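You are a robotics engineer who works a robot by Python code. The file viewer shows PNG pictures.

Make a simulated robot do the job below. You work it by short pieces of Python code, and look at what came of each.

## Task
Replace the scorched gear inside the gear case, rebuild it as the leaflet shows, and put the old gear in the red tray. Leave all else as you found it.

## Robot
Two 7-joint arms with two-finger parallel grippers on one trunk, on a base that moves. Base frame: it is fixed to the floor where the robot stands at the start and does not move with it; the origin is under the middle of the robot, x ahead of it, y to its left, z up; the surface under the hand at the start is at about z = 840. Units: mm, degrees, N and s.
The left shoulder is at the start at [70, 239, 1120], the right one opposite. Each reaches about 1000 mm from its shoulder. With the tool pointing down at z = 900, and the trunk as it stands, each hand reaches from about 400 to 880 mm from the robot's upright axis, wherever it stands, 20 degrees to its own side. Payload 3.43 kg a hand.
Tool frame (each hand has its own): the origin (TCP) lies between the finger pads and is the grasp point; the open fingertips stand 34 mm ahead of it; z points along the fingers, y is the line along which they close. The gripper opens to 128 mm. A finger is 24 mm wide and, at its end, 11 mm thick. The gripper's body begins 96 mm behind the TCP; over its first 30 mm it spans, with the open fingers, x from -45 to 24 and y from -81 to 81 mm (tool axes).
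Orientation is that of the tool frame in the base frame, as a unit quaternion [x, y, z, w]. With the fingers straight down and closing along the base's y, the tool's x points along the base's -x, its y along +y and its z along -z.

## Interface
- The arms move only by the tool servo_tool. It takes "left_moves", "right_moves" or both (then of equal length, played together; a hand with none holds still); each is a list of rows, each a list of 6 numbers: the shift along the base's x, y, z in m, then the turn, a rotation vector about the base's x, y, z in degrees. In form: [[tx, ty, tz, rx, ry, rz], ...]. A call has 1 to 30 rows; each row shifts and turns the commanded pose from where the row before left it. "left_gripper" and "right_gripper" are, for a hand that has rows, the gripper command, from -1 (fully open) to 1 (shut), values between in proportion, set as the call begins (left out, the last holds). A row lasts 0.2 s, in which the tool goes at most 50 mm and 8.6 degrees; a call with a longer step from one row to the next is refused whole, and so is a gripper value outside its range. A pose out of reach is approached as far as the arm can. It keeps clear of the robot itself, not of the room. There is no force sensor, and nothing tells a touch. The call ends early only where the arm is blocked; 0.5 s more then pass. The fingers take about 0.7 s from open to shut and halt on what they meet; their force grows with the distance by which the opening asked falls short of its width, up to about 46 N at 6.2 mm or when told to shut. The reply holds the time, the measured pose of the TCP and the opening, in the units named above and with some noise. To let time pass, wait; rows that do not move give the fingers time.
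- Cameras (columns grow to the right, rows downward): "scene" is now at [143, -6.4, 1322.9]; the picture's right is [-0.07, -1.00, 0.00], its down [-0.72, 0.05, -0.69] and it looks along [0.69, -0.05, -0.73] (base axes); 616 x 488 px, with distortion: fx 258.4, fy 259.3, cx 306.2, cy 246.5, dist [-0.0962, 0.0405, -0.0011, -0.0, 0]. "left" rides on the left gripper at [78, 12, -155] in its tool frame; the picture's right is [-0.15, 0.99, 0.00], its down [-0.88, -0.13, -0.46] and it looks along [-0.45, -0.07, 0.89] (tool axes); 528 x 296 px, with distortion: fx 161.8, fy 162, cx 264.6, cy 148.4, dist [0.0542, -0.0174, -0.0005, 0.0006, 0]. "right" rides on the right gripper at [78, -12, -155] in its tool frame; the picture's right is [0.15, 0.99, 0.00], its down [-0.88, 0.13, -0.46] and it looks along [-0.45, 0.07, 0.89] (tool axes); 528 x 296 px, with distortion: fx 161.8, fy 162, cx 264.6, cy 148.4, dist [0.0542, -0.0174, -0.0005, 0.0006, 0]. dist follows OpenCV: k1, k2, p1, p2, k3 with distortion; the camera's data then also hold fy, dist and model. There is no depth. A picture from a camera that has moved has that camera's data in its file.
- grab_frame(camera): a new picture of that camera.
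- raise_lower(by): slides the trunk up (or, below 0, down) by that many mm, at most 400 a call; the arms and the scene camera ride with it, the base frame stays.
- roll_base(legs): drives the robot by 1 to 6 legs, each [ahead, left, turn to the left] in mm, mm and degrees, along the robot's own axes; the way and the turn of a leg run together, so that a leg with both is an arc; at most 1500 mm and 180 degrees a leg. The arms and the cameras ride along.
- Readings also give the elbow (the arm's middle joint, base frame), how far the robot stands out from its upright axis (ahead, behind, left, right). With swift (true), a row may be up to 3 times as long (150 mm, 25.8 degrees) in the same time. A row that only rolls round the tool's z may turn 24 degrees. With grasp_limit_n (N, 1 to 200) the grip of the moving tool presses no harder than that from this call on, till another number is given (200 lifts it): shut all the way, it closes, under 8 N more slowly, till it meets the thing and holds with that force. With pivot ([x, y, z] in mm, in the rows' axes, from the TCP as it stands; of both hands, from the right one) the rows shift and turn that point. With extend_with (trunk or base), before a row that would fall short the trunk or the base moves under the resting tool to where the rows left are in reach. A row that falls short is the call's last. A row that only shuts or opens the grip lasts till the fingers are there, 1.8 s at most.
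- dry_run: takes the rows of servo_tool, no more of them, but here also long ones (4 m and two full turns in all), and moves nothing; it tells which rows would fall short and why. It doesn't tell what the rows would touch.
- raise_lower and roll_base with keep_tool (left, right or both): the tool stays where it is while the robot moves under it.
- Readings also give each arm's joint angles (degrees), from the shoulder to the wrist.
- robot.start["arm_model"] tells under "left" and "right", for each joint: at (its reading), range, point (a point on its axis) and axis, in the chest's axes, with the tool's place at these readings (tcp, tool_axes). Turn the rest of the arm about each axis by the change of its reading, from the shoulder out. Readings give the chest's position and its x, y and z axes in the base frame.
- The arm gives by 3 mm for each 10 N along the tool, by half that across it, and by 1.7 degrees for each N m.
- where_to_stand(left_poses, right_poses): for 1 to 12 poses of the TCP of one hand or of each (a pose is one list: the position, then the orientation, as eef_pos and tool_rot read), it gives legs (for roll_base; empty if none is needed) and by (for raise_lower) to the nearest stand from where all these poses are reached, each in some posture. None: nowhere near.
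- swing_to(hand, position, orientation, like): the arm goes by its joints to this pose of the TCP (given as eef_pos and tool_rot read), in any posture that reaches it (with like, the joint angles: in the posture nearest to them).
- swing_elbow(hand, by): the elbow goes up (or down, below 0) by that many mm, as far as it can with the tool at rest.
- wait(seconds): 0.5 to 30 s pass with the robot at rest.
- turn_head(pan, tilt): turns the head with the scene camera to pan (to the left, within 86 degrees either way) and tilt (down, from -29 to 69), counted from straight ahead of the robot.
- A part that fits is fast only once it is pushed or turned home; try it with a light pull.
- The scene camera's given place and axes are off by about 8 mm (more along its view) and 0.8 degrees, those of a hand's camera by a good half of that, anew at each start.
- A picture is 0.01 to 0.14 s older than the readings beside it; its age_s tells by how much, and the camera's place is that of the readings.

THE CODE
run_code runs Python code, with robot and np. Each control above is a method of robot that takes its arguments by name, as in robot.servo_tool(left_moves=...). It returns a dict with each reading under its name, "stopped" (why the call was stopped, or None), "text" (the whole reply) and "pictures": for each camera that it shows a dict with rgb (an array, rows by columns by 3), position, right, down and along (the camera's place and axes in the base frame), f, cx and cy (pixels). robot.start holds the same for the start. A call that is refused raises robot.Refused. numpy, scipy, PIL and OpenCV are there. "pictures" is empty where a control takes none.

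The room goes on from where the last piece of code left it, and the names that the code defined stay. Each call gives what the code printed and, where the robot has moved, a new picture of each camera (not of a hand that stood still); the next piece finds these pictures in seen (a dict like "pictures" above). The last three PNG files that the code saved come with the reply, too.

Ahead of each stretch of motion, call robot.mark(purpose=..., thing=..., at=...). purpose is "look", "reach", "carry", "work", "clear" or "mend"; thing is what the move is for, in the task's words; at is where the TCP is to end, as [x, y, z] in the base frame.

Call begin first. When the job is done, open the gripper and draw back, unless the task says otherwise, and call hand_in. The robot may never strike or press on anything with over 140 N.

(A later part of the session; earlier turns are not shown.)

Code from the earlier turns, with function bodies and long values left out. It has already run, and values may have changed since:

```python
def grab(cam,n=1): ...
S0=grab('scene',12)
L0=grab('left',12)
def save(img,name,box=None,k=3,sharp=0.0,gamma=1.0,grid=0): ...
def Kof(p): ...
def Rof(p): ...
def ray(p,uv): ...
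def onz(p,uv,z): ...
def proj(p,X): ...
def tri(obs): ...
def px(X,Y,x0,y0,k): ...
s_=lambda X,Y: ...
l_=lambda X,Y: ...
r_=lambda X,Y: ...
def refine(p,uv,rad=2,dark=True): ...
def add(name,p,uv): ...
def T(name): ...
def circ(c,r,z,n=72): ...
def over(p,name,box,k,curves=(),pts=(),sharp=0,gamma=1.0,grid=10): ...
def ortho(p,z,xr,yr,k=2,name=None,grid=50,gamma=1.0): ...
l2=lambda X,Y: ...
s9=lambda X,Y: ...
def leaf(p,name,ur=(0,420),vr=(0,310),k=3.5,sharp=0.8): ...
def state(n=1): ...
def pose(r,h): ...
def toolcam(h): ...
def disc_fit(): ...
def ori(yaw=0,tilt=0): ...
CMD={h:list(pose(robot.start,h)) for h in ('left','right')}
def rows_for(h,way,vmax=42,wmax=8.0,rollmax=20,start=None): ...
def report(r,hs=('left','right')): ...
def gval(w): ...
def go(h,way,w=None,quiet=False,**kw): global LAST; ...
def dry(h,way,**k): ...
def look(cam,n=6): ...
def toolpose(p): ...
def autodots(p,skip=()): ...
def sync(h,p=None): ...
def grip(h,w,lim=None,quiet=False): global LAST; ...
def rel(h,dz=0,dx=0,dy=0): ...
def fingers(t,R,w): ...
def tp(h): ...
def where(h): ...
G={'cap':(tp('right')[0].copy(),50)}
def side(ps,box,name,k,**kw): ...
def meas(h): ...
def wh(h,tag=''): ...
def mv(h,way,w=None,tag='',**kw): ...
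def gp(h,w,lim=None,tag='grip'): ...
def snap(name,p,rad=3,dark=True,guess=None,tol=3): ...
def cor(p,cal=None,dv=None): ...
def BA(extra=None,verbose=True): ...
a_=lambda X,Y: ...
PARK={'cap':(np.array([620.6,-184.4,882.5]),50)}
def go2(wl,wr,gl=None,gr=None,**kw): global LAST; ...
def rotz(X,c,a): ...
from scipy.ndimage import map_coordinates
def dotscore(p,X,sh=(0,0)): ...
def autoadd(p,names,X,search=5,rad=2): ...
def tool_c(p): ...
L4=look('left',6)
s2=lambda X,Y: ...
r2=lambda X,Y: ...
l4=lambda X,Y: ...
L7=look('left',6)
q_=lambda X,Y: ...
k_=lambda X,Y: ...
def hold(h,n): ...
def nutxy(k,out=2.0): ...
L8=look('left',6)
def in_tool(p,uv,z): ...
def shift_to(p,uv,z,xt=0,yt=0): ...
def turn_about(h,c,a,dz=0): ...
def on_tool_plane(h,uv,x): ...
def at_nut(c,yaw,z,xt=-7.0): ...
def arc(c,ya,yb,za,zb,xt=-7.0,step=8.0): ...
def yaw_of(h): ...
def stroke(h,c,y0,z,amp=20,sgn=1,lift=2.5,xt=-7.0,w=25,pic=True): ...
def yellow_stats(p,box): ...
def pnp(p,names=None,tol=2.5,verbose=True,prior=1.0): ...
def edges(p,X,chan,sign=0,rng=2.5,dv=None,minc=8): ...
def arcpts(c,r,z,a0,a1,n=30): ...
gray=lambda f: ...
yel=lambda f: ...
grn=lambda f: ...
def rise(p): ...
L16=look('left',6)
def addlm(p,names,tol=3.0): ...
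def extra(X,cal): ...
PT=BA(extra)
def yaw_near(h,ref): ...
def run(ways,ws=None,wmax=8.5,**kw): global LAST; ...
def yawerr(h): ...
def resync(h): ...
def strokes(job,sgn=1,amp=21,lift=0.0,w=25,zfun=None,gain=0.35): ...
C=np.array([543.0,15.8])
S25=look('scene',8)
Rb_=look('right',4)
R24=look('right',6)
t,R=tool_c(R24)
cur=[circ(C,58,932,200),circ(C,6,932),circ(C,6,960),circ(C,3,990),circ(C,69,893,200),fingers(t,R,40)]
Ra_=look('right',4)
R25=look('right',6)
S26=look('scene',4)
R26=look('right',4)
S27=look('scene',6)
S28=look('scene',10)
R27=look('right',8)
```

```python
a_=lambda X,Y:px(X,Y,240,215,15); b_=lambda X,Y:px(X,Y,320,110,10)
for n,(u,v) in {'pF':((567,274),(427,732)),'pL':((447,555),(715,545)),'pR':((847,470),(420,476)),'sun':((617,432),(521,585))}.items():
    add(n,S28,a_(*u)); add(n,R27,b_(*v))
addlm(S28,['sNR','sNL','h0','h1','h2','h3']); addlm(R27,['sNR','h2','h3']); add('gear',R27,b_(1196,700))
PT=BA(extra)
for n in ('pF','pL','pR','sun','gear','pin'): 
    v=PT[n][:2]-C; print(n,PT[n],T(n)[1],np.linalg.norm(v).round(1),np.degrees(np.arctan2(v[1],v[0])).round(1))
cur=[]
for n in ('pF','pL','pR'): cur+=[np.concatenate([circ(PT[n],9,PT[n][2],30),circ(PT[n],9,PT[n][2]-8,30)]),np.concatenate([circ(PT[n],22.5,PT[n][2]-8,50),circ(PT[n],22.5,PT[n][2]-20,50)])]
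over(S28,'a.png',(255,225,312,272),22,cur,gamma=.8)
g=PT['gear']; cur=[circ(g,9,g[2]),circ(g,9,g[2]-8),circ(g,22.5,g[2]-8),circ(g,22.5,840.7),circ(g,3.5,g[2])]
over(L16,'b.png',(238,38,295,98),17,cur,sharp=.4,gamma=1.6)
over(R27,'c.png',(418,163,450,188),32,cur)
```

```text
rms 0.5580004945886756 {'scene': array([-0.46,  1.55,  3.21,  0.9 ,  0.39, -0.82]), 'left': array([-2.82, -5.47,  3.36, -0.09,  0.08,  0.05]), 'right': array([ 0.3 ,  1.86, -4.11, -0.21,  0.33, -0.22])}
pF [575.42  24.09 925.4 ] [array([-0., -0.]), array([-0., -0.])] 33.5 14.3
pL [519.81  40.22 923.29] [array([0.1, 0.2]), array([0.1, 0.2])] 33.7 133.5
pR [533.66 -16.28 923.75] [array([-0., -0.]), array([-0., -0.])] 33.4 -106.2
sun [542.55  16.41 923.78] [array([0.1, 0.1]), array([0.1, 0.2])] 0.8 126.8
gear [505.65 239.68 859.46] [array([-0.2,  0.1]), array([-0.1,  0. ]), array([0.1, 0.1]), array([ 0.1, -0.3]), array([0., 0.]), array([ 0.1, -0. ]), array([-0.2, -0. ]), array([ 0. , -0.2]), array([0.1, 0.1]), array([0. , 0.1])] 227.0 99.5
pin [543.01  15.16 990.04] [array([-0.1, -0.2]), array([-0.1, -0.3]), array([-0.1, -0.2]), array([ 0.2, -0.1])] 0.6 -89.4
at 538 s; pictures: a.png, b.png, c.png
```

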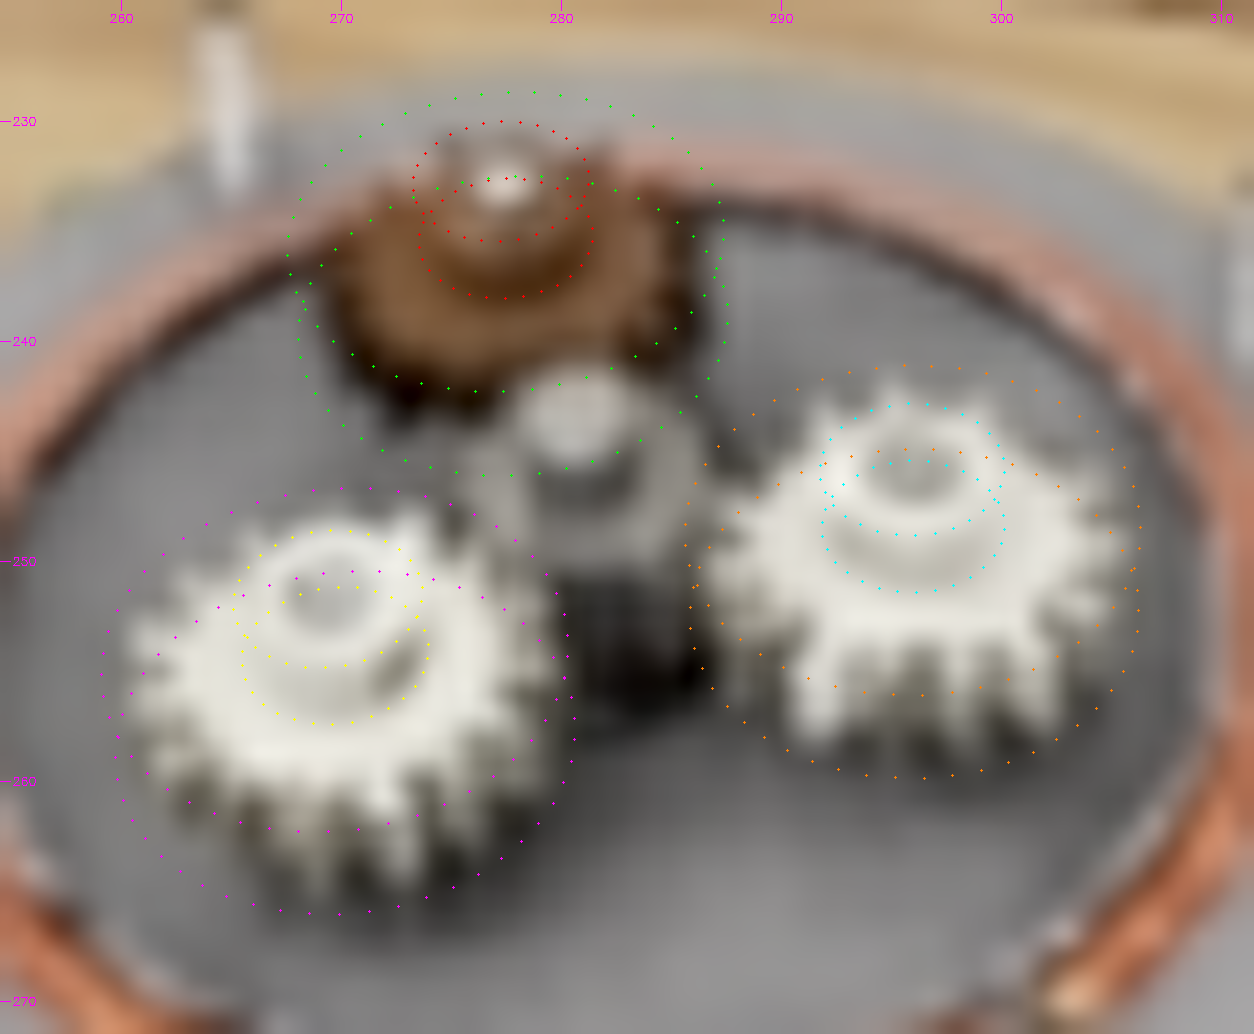

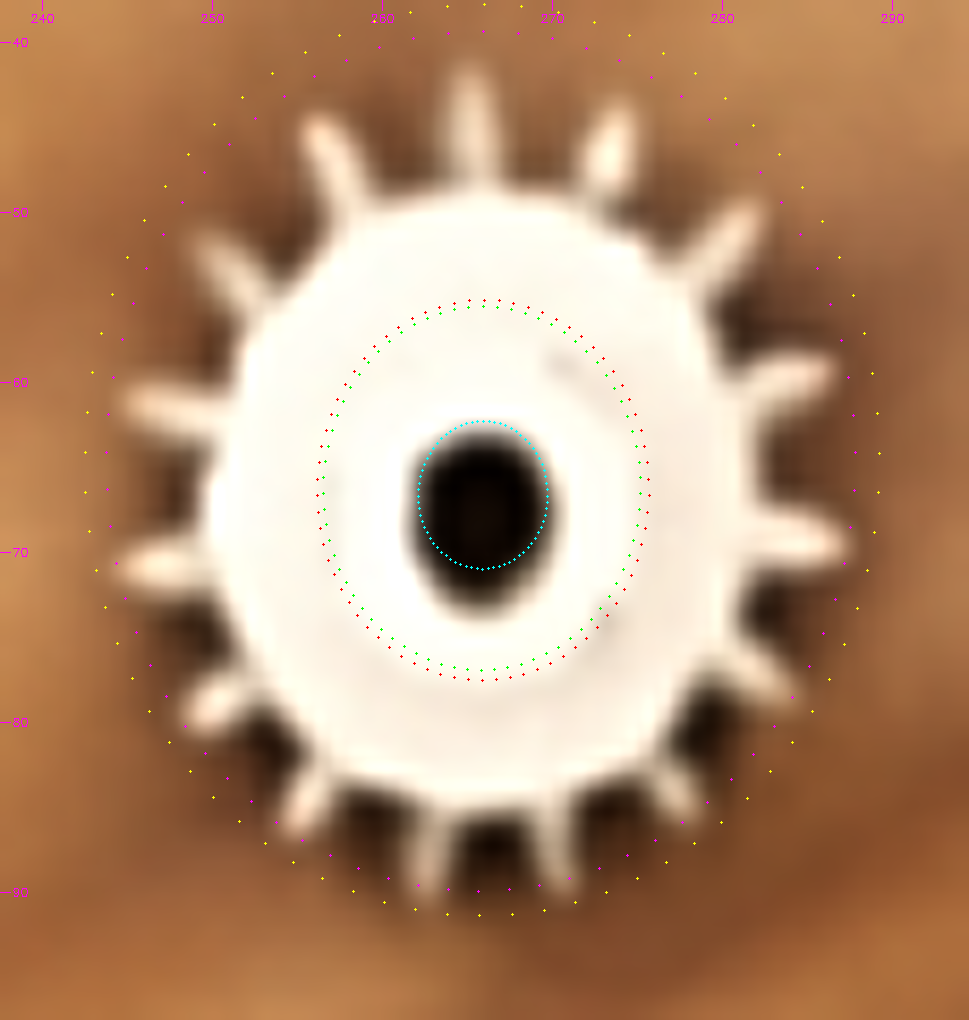

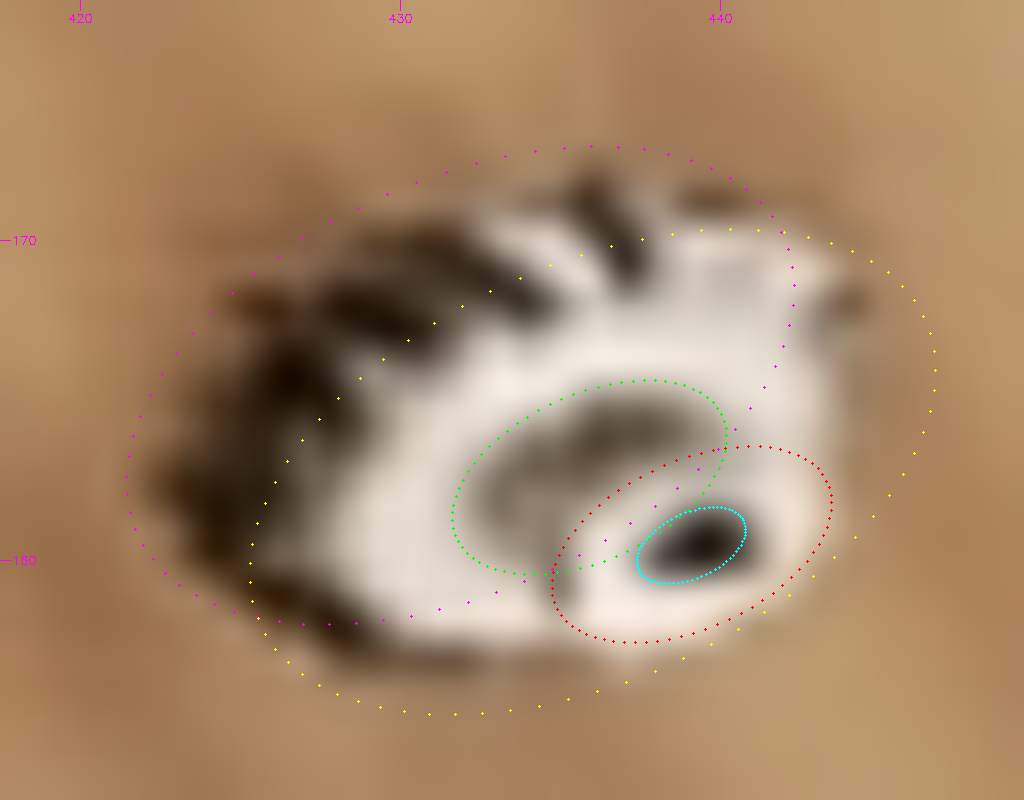

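```python
PF=np.array([575.3,24.0]); resync('left')
w=[((570,110,1000),ori(-15)),((PF[0],PF[1],995),ori(14)),((PF[0],PF[1],975),None,10)]
dry('left',w+[((PF[0],PF[1],951),None),((PF[0],PF[1],1000),None),((700,300,1000),None),((880,500,930),ori(14,25))])
robot.mark(purpose='reach',thing='scorched gear',at=[PF[0],PF[1],951])
mv('left',w,w=32)
L24=look('left',8); pnp(L24,['sNR','sNL','gear','h0','sFL']); t,R=tool_c(L24); print(t)
cur=[np.concatenate([circ(PT[n],9,923.3,30),circ(PT[n],21.3,915.3,50)]) for n in ('pF','pL','pR')]+[fingers(t,R,32)]
over(L24,'a.png',(215,65,320,170),12,cur,[PT[n] for n in ('pF','pL','pR','sun')],gamma=.8)
ortho(L24,915.3,(480,610),(-50,80),8,'b.png',grid=10,gamma=.8)
```

```text
30 every row is in reach
 left [574.9  22.5 977.2] err [-0.4 -1.5  2.2] rot [ 0.2 -0.1 -0.2] open 31.7 J [100, 19, -88, 99, 100, -94, 94] t 541.4 
['sNR', 'sNL', 'gear', 'h0'] dv [-0.51  0.5   0.92  0.05  0.11 -0.01] res 0.22728194033103932
[574.32  22.81 978.15]
at 541 s; pictures: scene, left, a.png, b.png
```

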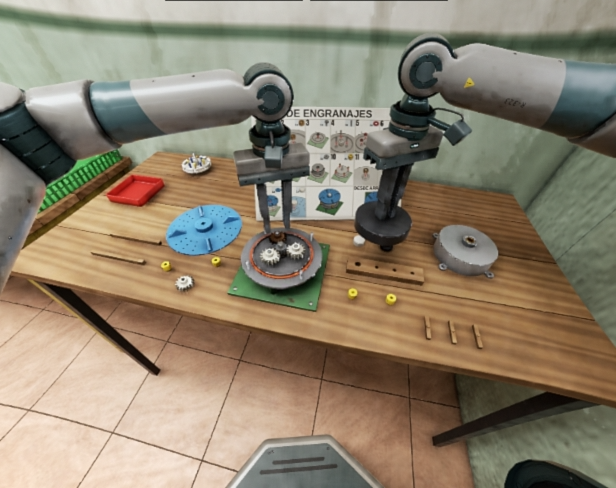

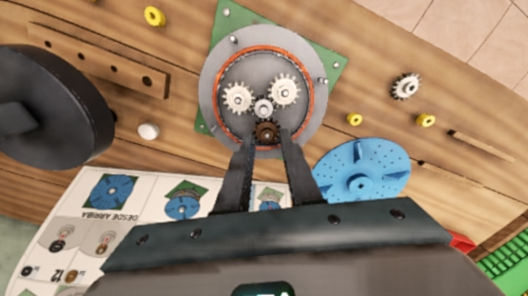

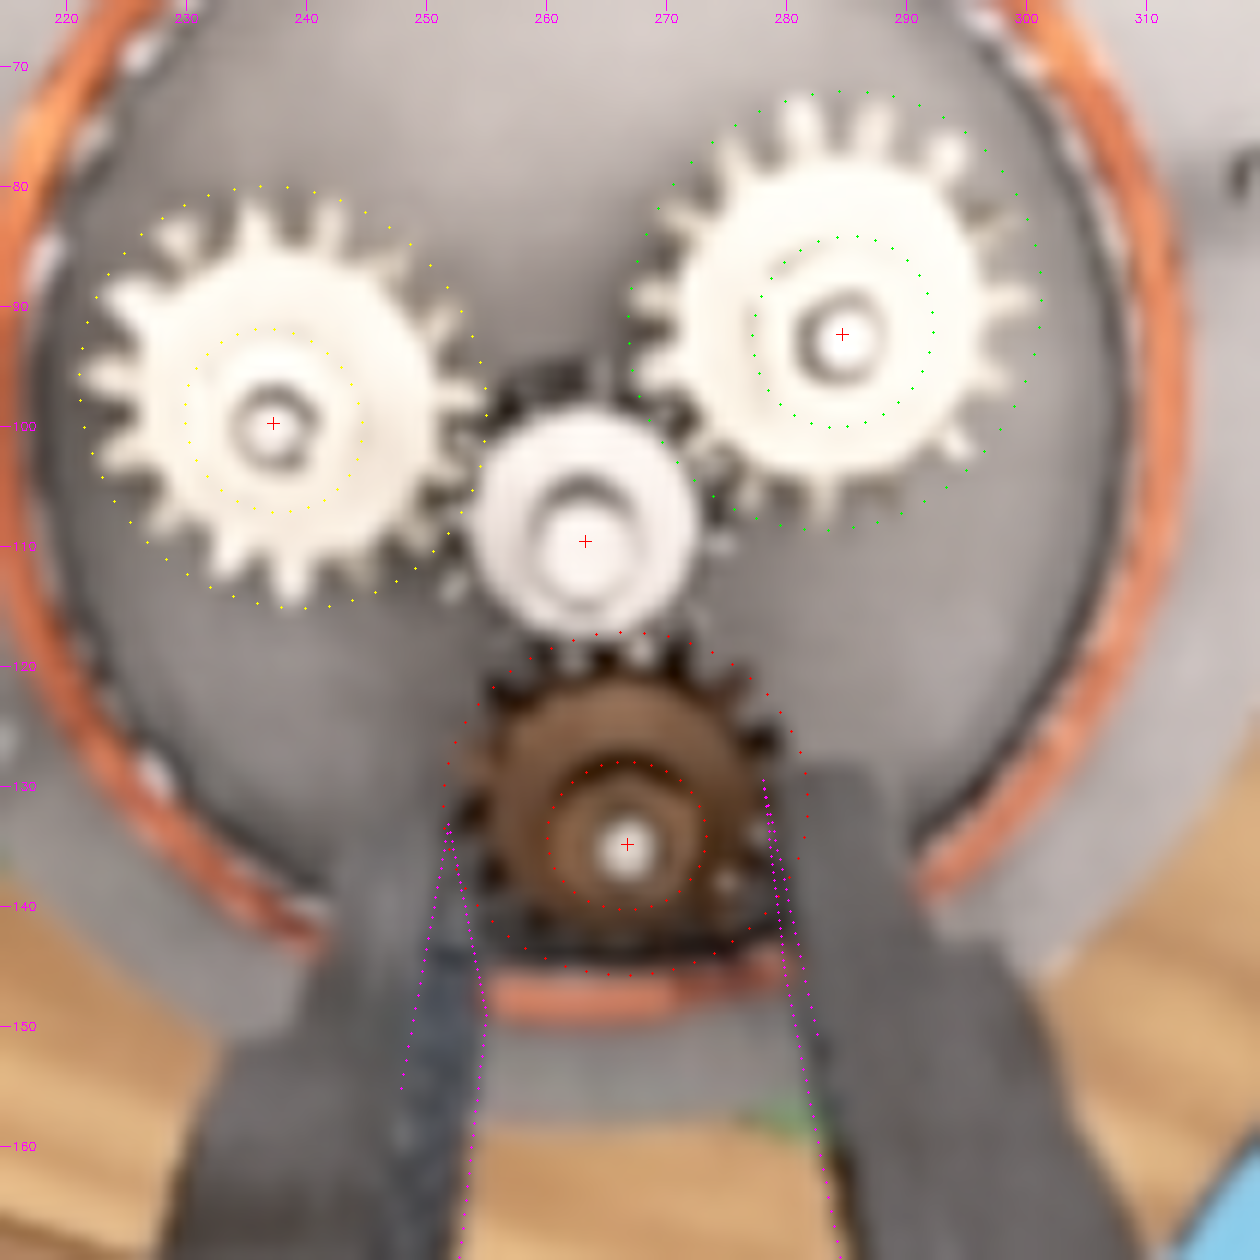

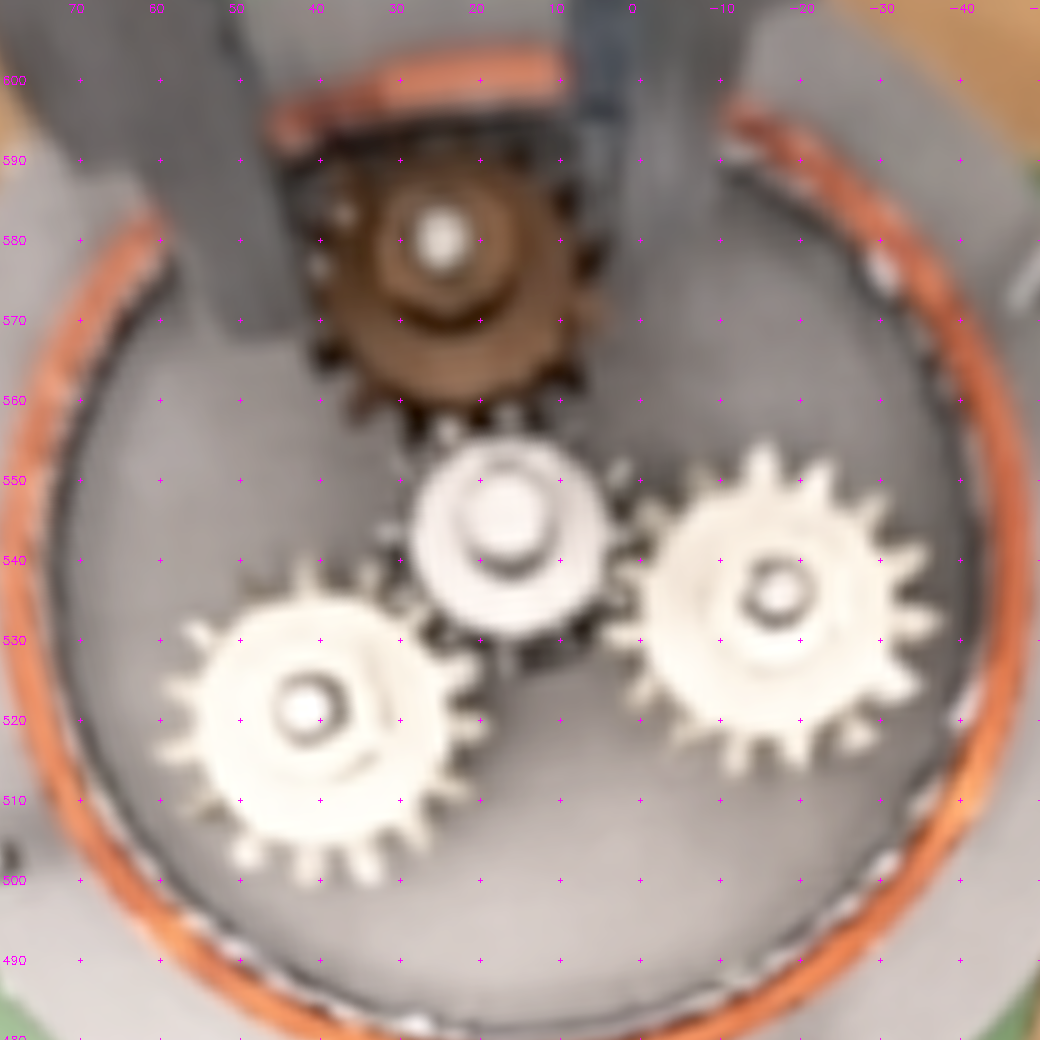

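```python
d=shift_to(L24,(266.7,135.4),924,0,0); CMD['left'][0]=(t+meas('left'))/2
tgt=CMD['left'][0][:2]+d; print(tgt)
mv('left',[((tgt[0],tgt[1],960),None,9),((tgt[0],tgt[1],951.3),None,4.5)])
La_=look('left',4)
gp('left',0); L25=look('left',8); G['old']=(meas('left'),14); S29=look('scene',4); R28=look('right',4)
robot.mark(purpose='carry',thing='scorched gear',at=[880,505,900])
mv('left',[(rel('left',5),None,2.5),(rel('left',12),None,3.5)])
L26=look('left',6); S30=look('scene',4); R29=look('right',4)
side([La_,L25,L26],(225,85,310,165),'a.png',6,gamma=.7); side([S29,S30],(255,215,312,272),'b.png',12,gamma=.7); side([R28,R29],(330,135,405,200),'c.png',10,gamma=.7)
```

```text
in tool [-2.83  0.48 54.15] shift [2.64 1.13]
[577.25  23.81]
 left [578.5  23.9 952.8] err [1.2 0.1 1.5] rot [ 0.3  0.  -0.2] open 31.7 J [98, 19, -89, 99, 97, -92, 94] t 542.5 
grip left [578.6  24.  952.8] err [1.4 0.2 1.5] rot [ 0.3  0.  -0.2] open 15.2 J [98, 19, -89, 99, 97, -92, 94] t 543.0 
 left [578.5  24.2 964.3] err [1.3 0.4 1. ] rot [ 0.3  0.2 -0.2] open 15.1 J [98, 19, -89, 98, 98, -93, 94] t 544.2
at 544 s; pictures: scene, left, a.png, b.png, c.png
```

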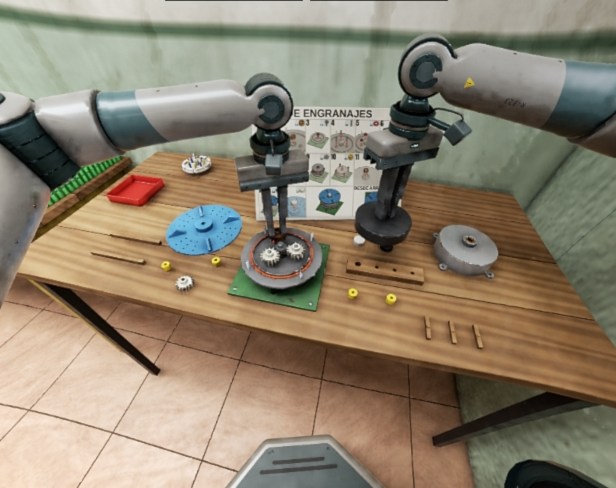

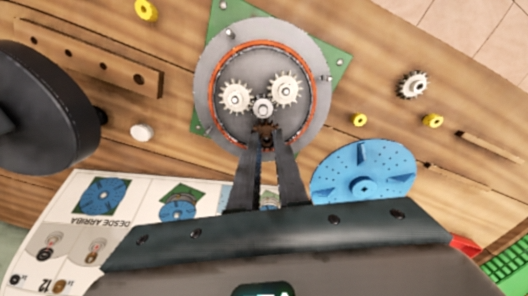

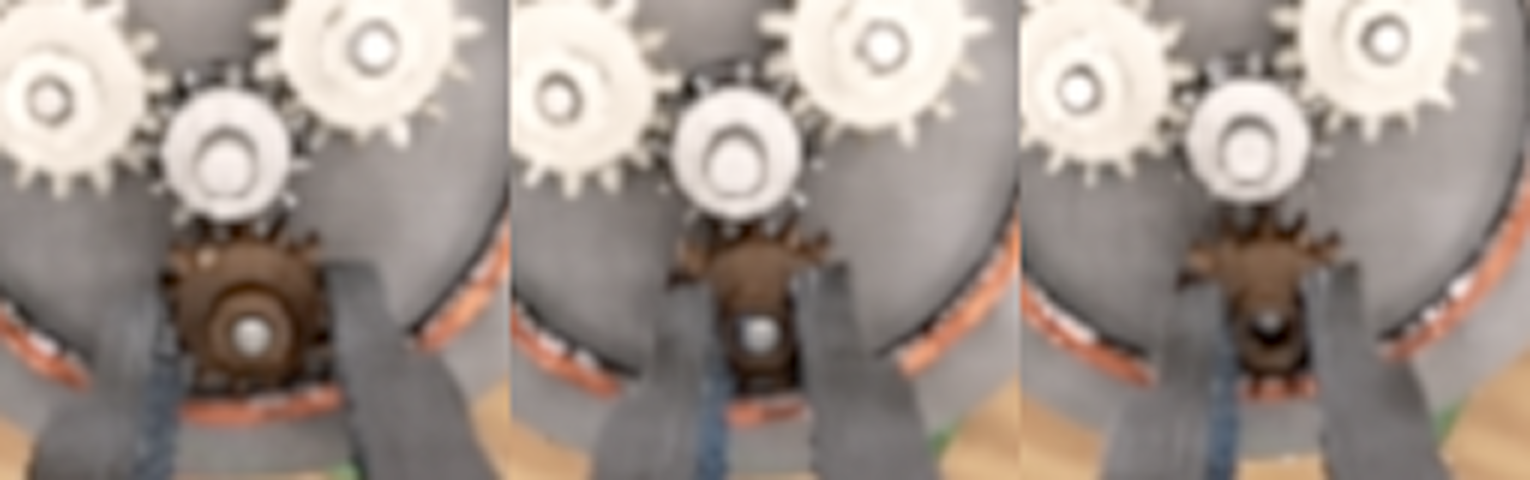

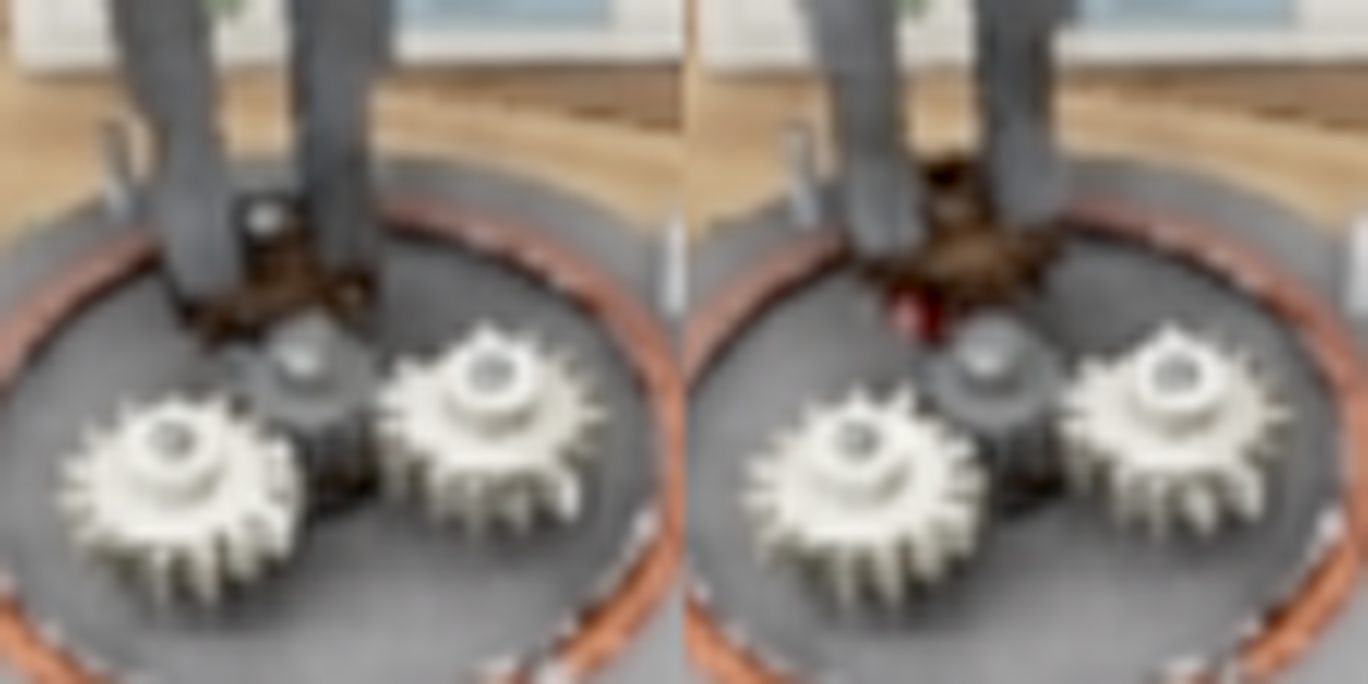

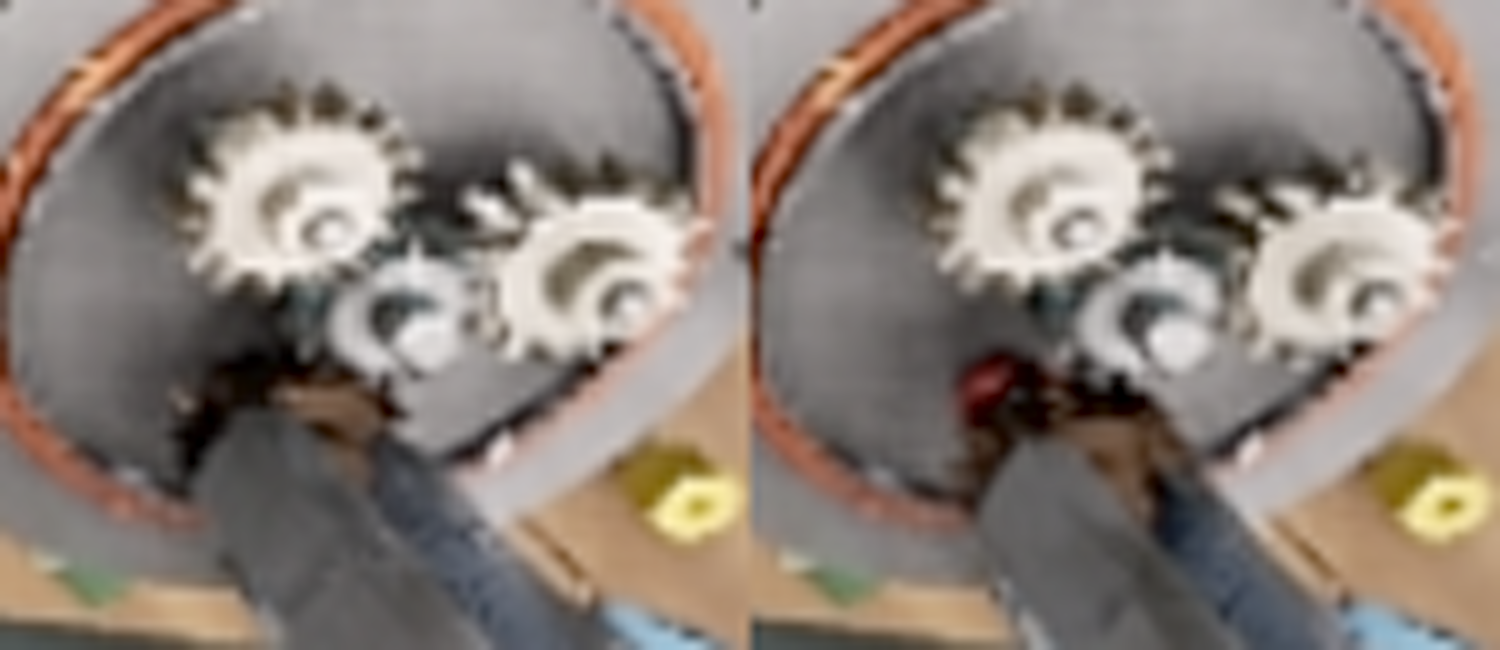

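```python
cs=[px(X,Y,80,140,7) for X,Y in [(190,378),(372,243),(578,268),(405,420)]]
for z in (858,865): print(z,[onz(cor(S0),u,z)[:2].round() for u in cs])
ortho(L4,842,(760,1020),(380,640),3,'a.png',grid=50); ortho(S30,842,(760,1020),(380,640),3,'b.png',grid=50)
base=[(rel('left',30),None,15),((690,250,1000),ori(20))]
for tl in (0,6,12):
    dry('left',base+[((850,480,930),ori(25,tl)),((870,497,895),None)])
```

```text
858 [array([865., 586.]), array([983., 549.]), array([950., 432.]), array([824., 469.])]
865 [array([854., 577.]), array([970., 541.]), array([937., 425.]), array([814., 462.])]
18 left hand would fall short: row 15, 16, 17, 18 (row 15: the arm is stretched; short by 24.0 mm and 0.0 degrees; no clear posture reaches the last pose from here; it does with the base 200.0 mm ahead and 0.0 to the left; with extend_with the robot looks for a place from which the rows are in reach)
18 left hand would fall short: row 16, 17, 18 (row 16: the arm is stretched; short by 37.0 mm and 1.0 degrees; no clear posture reaches the last pose from here; it does with the base 200.0 mm ahead and 0.0 to the left; it does with the tool turned by [13.0, -27.0, 0.0] degrees about the base axes; with extend_with the robot looks for a place from which the rows are in reach)
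18 left hand would fall short: row 17, 18 (row 17: the arm is stretched; short by 23.0 mm and 0.0 degrees; no clear posture reaches the last pose from here; it does with the base 100.0 mm ahead and 0.0 to the left; it does with the tool turned by [13.0, -27.0, 0.0] degrees about the base axes; with extend_with the robot looks for a place from which the rows are in reach)
at 544 s; pictures: scene, a.png, b.png
```

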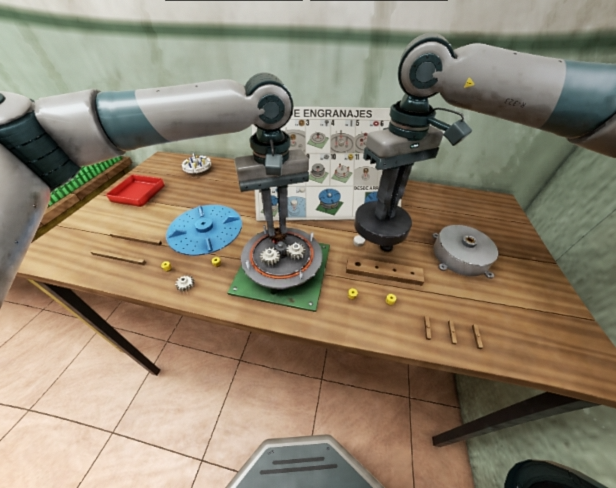

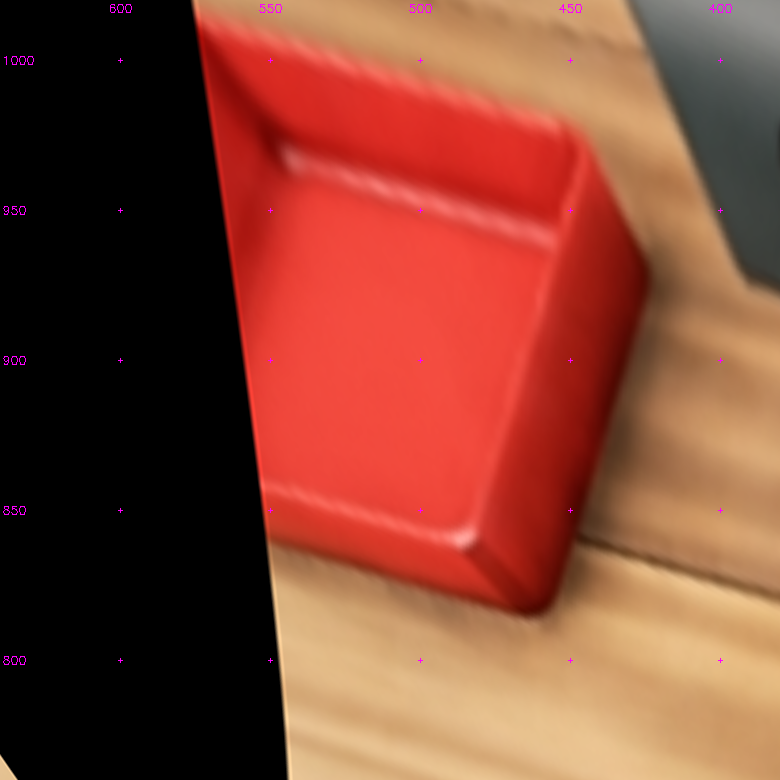

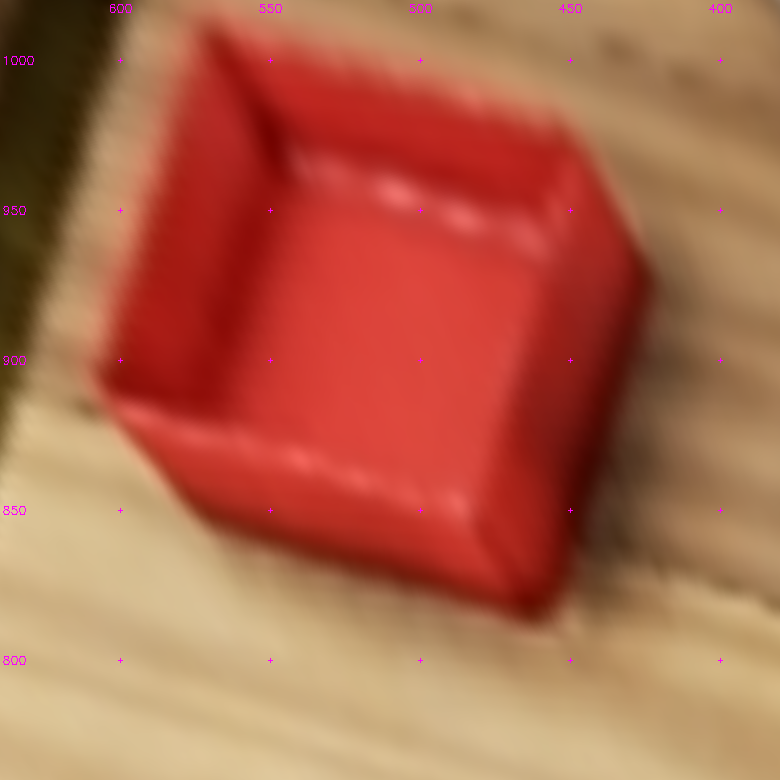

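```python
def traypose(tl,up=0,P=(868,492)):
    R=ori(18,tl); return (np.array([P[0],P[1],845+21.3*np.sin(np.radians(tl))+up])-R@np.array([0,0,49.3]),R)
for tl in (14,18,22,26):
    print(tl,traypose(tl)[0]); dry('left',[(rel('left',30),None,15),((690,270,1000),ori(18,5)),traypose(tl,45),traypose(tl)])
```

```text
14 [856.66 488.31 897.99]
18 left hand would fall short: row 16 (row 16: the arm is stretched; short by 3.0 mm and 0.0 degrees; another posture of the arm reaches the last pose; with extend_with the robot looks for a place from which the rows are in reach)
18 [853.51 487.29 898.47]
18 every row is in reach
22 [850.44 486.29 898.69]
18 every row is in reach
26 [847.45 485.32 898.65]
18 every row is in reach
at 544 s; pictures: scene
```

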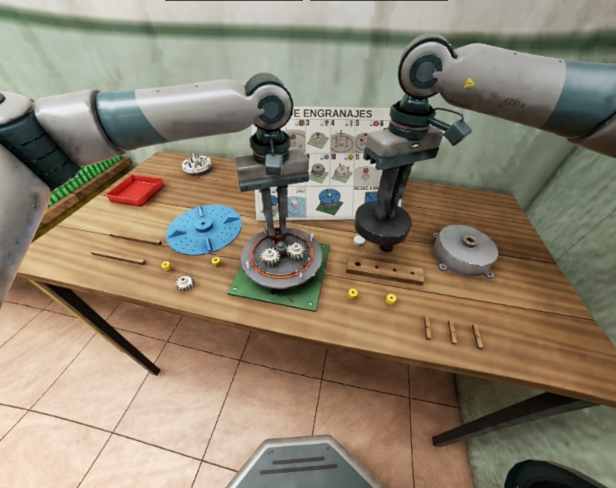

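```python
resync('left'); x=traypose(20)
robot.mark(purpose='carry',thing='scorched gear',at=list(x[0]))
mv('left',[(rel('left',12),None,6),(rel('left',32),None,20),((690,270,1000),ori(18,6)),traypose(20,48),traypose(20,14)+(17,)])
L27=look('left',6); S31=look('scene',8); R30=look('right',6)
t,R=toolpose(L27); tr=np.array([[812,455],[930,423],[966,541],[848,573],[812,455]],float)
sq=lambda z:np.concatenate([np.linspace(np.r_[tr[i],z],np.r_[tr[i+1],z],30) for i in range(4)])
over(L27,'a.png',(180,60,350,210),7,[sq(843),sq(865),circ((868,492),21.3,844)],gamma=.8)
side([S28,S31],(255,215,312,272),'b.png',12,gamma=.7); side([R27,R30],(330,135,405,200),'c.png',10,gamma=.7)
```

```text
left [851.1 486.6 908.7] err [-0.9 -0.1 -3.9] rot [ 0.2 -0.2  0.3] open 15.1 J [91, 37, -91, 45, 82, -72, 27] t 549.2
at 549 s; pictures: scene, left, a.png, b.png, c.png
```

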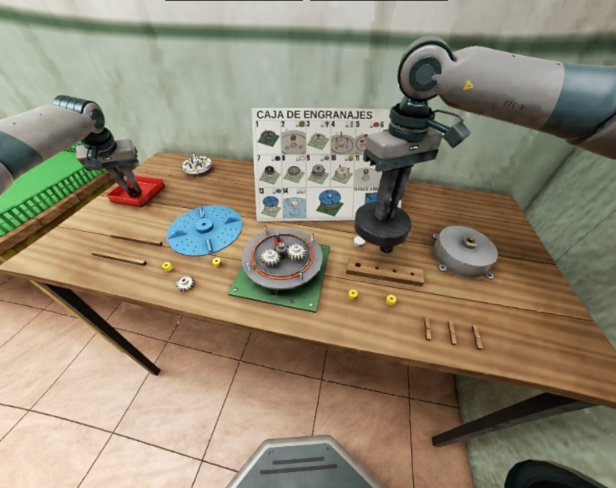

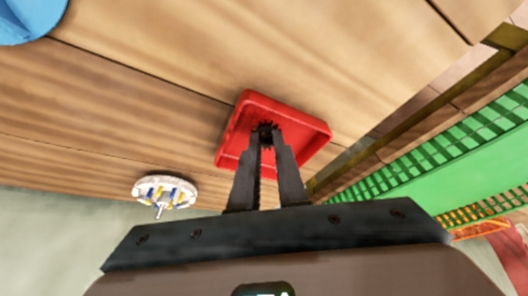

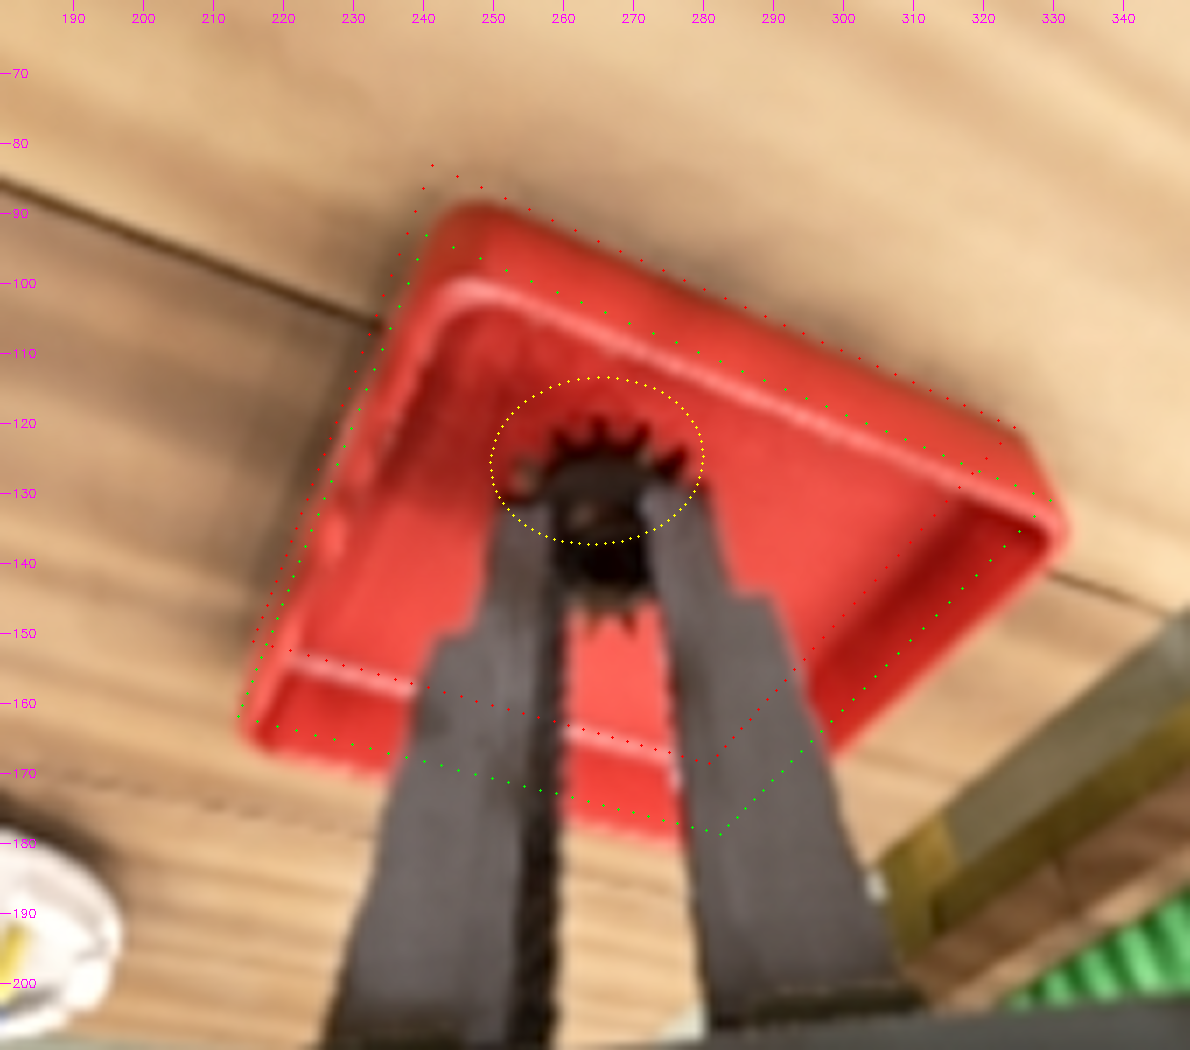

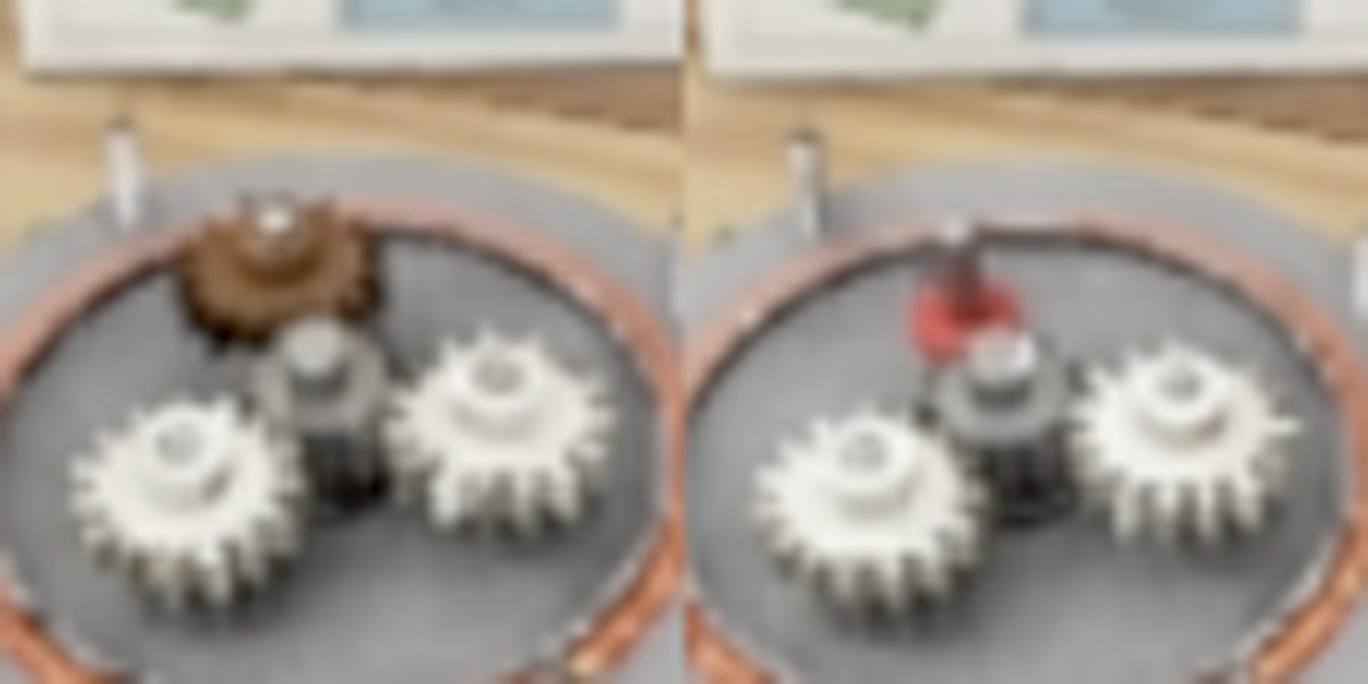

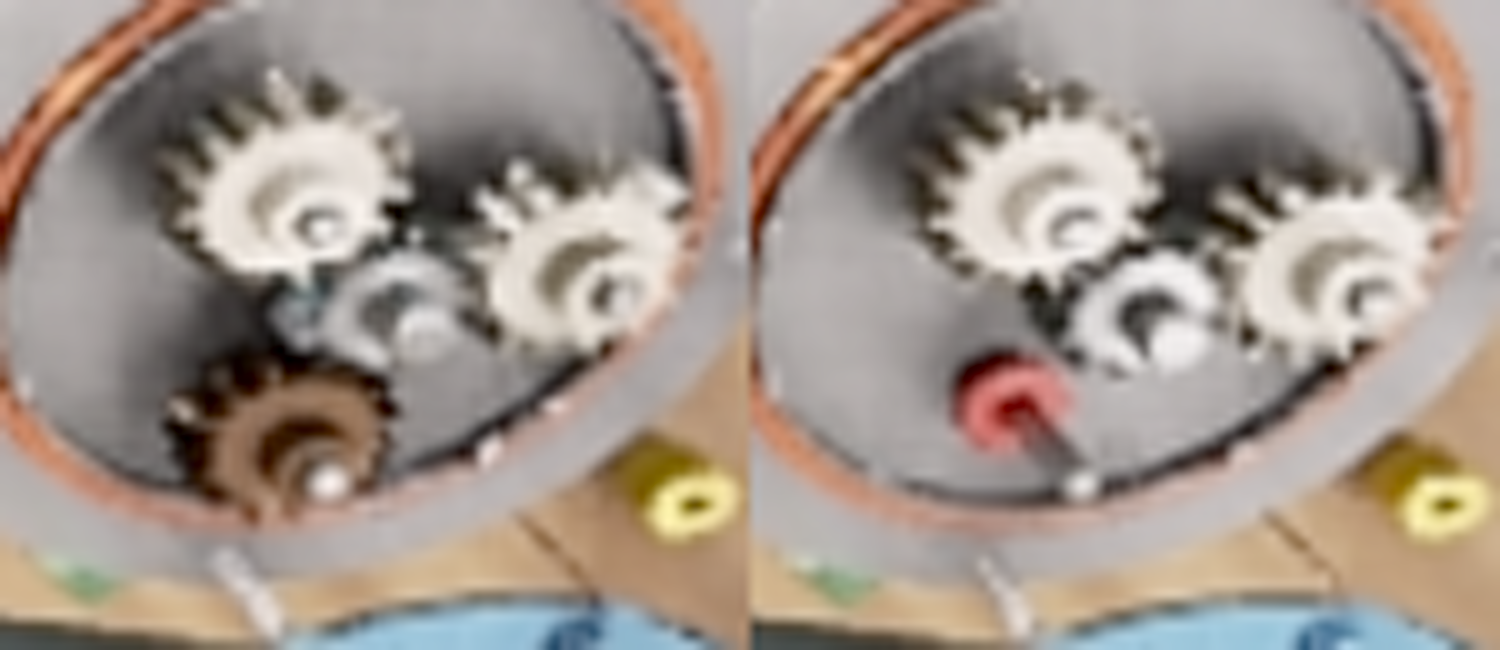

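```python
def phase(p,c,z,n,r0,r1,mask=None,chan=gray):
    a=np.radians(np.arange(0,360,2.)); rs=np.linspace(r0,r1,4); g=chan(p['f32']); v=np.zeros(len(a))
    for r in rs:
        uv=proj(cor(p),np.c_[c[0]+r*np.cos(a),c[1]+r*np.sin(a),np.full(len(a),z)]); v+=map_coordinates(g,[uv[:,1],uv[:,0]],order=1)/4
    w=np.ones(len(a)) if mask is None else mask(np.degrees(a)).astype(float)
    from scipy.ndimage import uniform_filter1d
    v=v-uniform_filter1d(v,int(round(180/n)),mode='wrap'); s=(w*v*np.exp(1j*n*a)).sum()/w.sum()
    return round(np.degrees(np.angle(s))/n%(360/n),1),round(abs(s),1)
g=PT['gear']
print('new',[phase(p,g,851.5,15,17.5,20) for p in (L16,L7,L8,L0)])
print('pL',[phase(p,PT['pL'],915.3,15,17.5,20) for p in (L24,L26)],'pR',[phase(p,PT['pR'],915.3,15,17.5,20) for p in (L24,L26)])
resync('left')
mv('left',[(rel('left',-10,1,0.3),None,5)])
robot.mark(purpose='clear',thing='scorched gear',at=[820,470,950])
gp('left',30); L28=look('left',4)
robot.mark(purpose='reach',thing='new gear',at=[g[0],g[1],887])
mv('left',[(rel('left',28,-10,-3),None,15),(rel('left',60,-50,-25),None,30),((620,320,975),ori(14,3)),((g[0],g[1],945),ori(14)),((g[0],g[1],912),None,17)],w=32)
L29=look('left',8); S32=look('scene',6); pnp(L29,['sNR','sNL','sFL']); t,R=tool_c(L29); print(t)
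over(L29,'a.png',(235,100,300,165),14,[circ(g,9,859.5),circ(g,21.3,851.5),fingers(t,R,32)],[g],gamma=1.3)
save(S32,'b.png',(100,165,175,215),12,gamma=.7); side([L27,L28],(225,90,305,170),'c.png',8,gamma=.7)
```

```text
new [(np.float64(12.2), np.float64(19.5)), (np.float64(12.6), np.float64(11.7)), (np.float64(11.1), np.float64(12.6)), (np.float64(12.1), np.float64(11.3))]
pL [(np.float64(5.1), np.float64(14.5)), (np.float64(3.9), np.float64(14.8))] pR [(np.float64(1.9), np.float64(17.8)), (np.float64(2.3), np.float64(16.5))]
 left [852.8 488.  901.3] err [0.7 1.1 2.5] rot [ 0.2 -0.2  0.3] open 15.1 J [90, 37, -91, 44, 81, -72, 27] t 550.2 
grip left [852.2 488.3 901.3] err [0.2 1.4 2.6] rot [ 0.2 -0.   0.3] open 30.1 J [90, 37, -91, 44, 81, -72, 27] t 550.9 
 left [504.8 238.9 917.4] err [-0.9 -0.7  5.4] rot [0.2 0.  0. ] open 32.4 J [96, 50, -92, 123, 94, -91, 86] t 555.2 
['sNR', 'sNL', 'sFL'] dv [-0.68  0.72 -0.77  0.14  0.09  0.1 ] res 0.3022853185332792
[504.06 238.43 916.85]
at 555 s; pictures: scene, left, a.png, b.png, c.png
```

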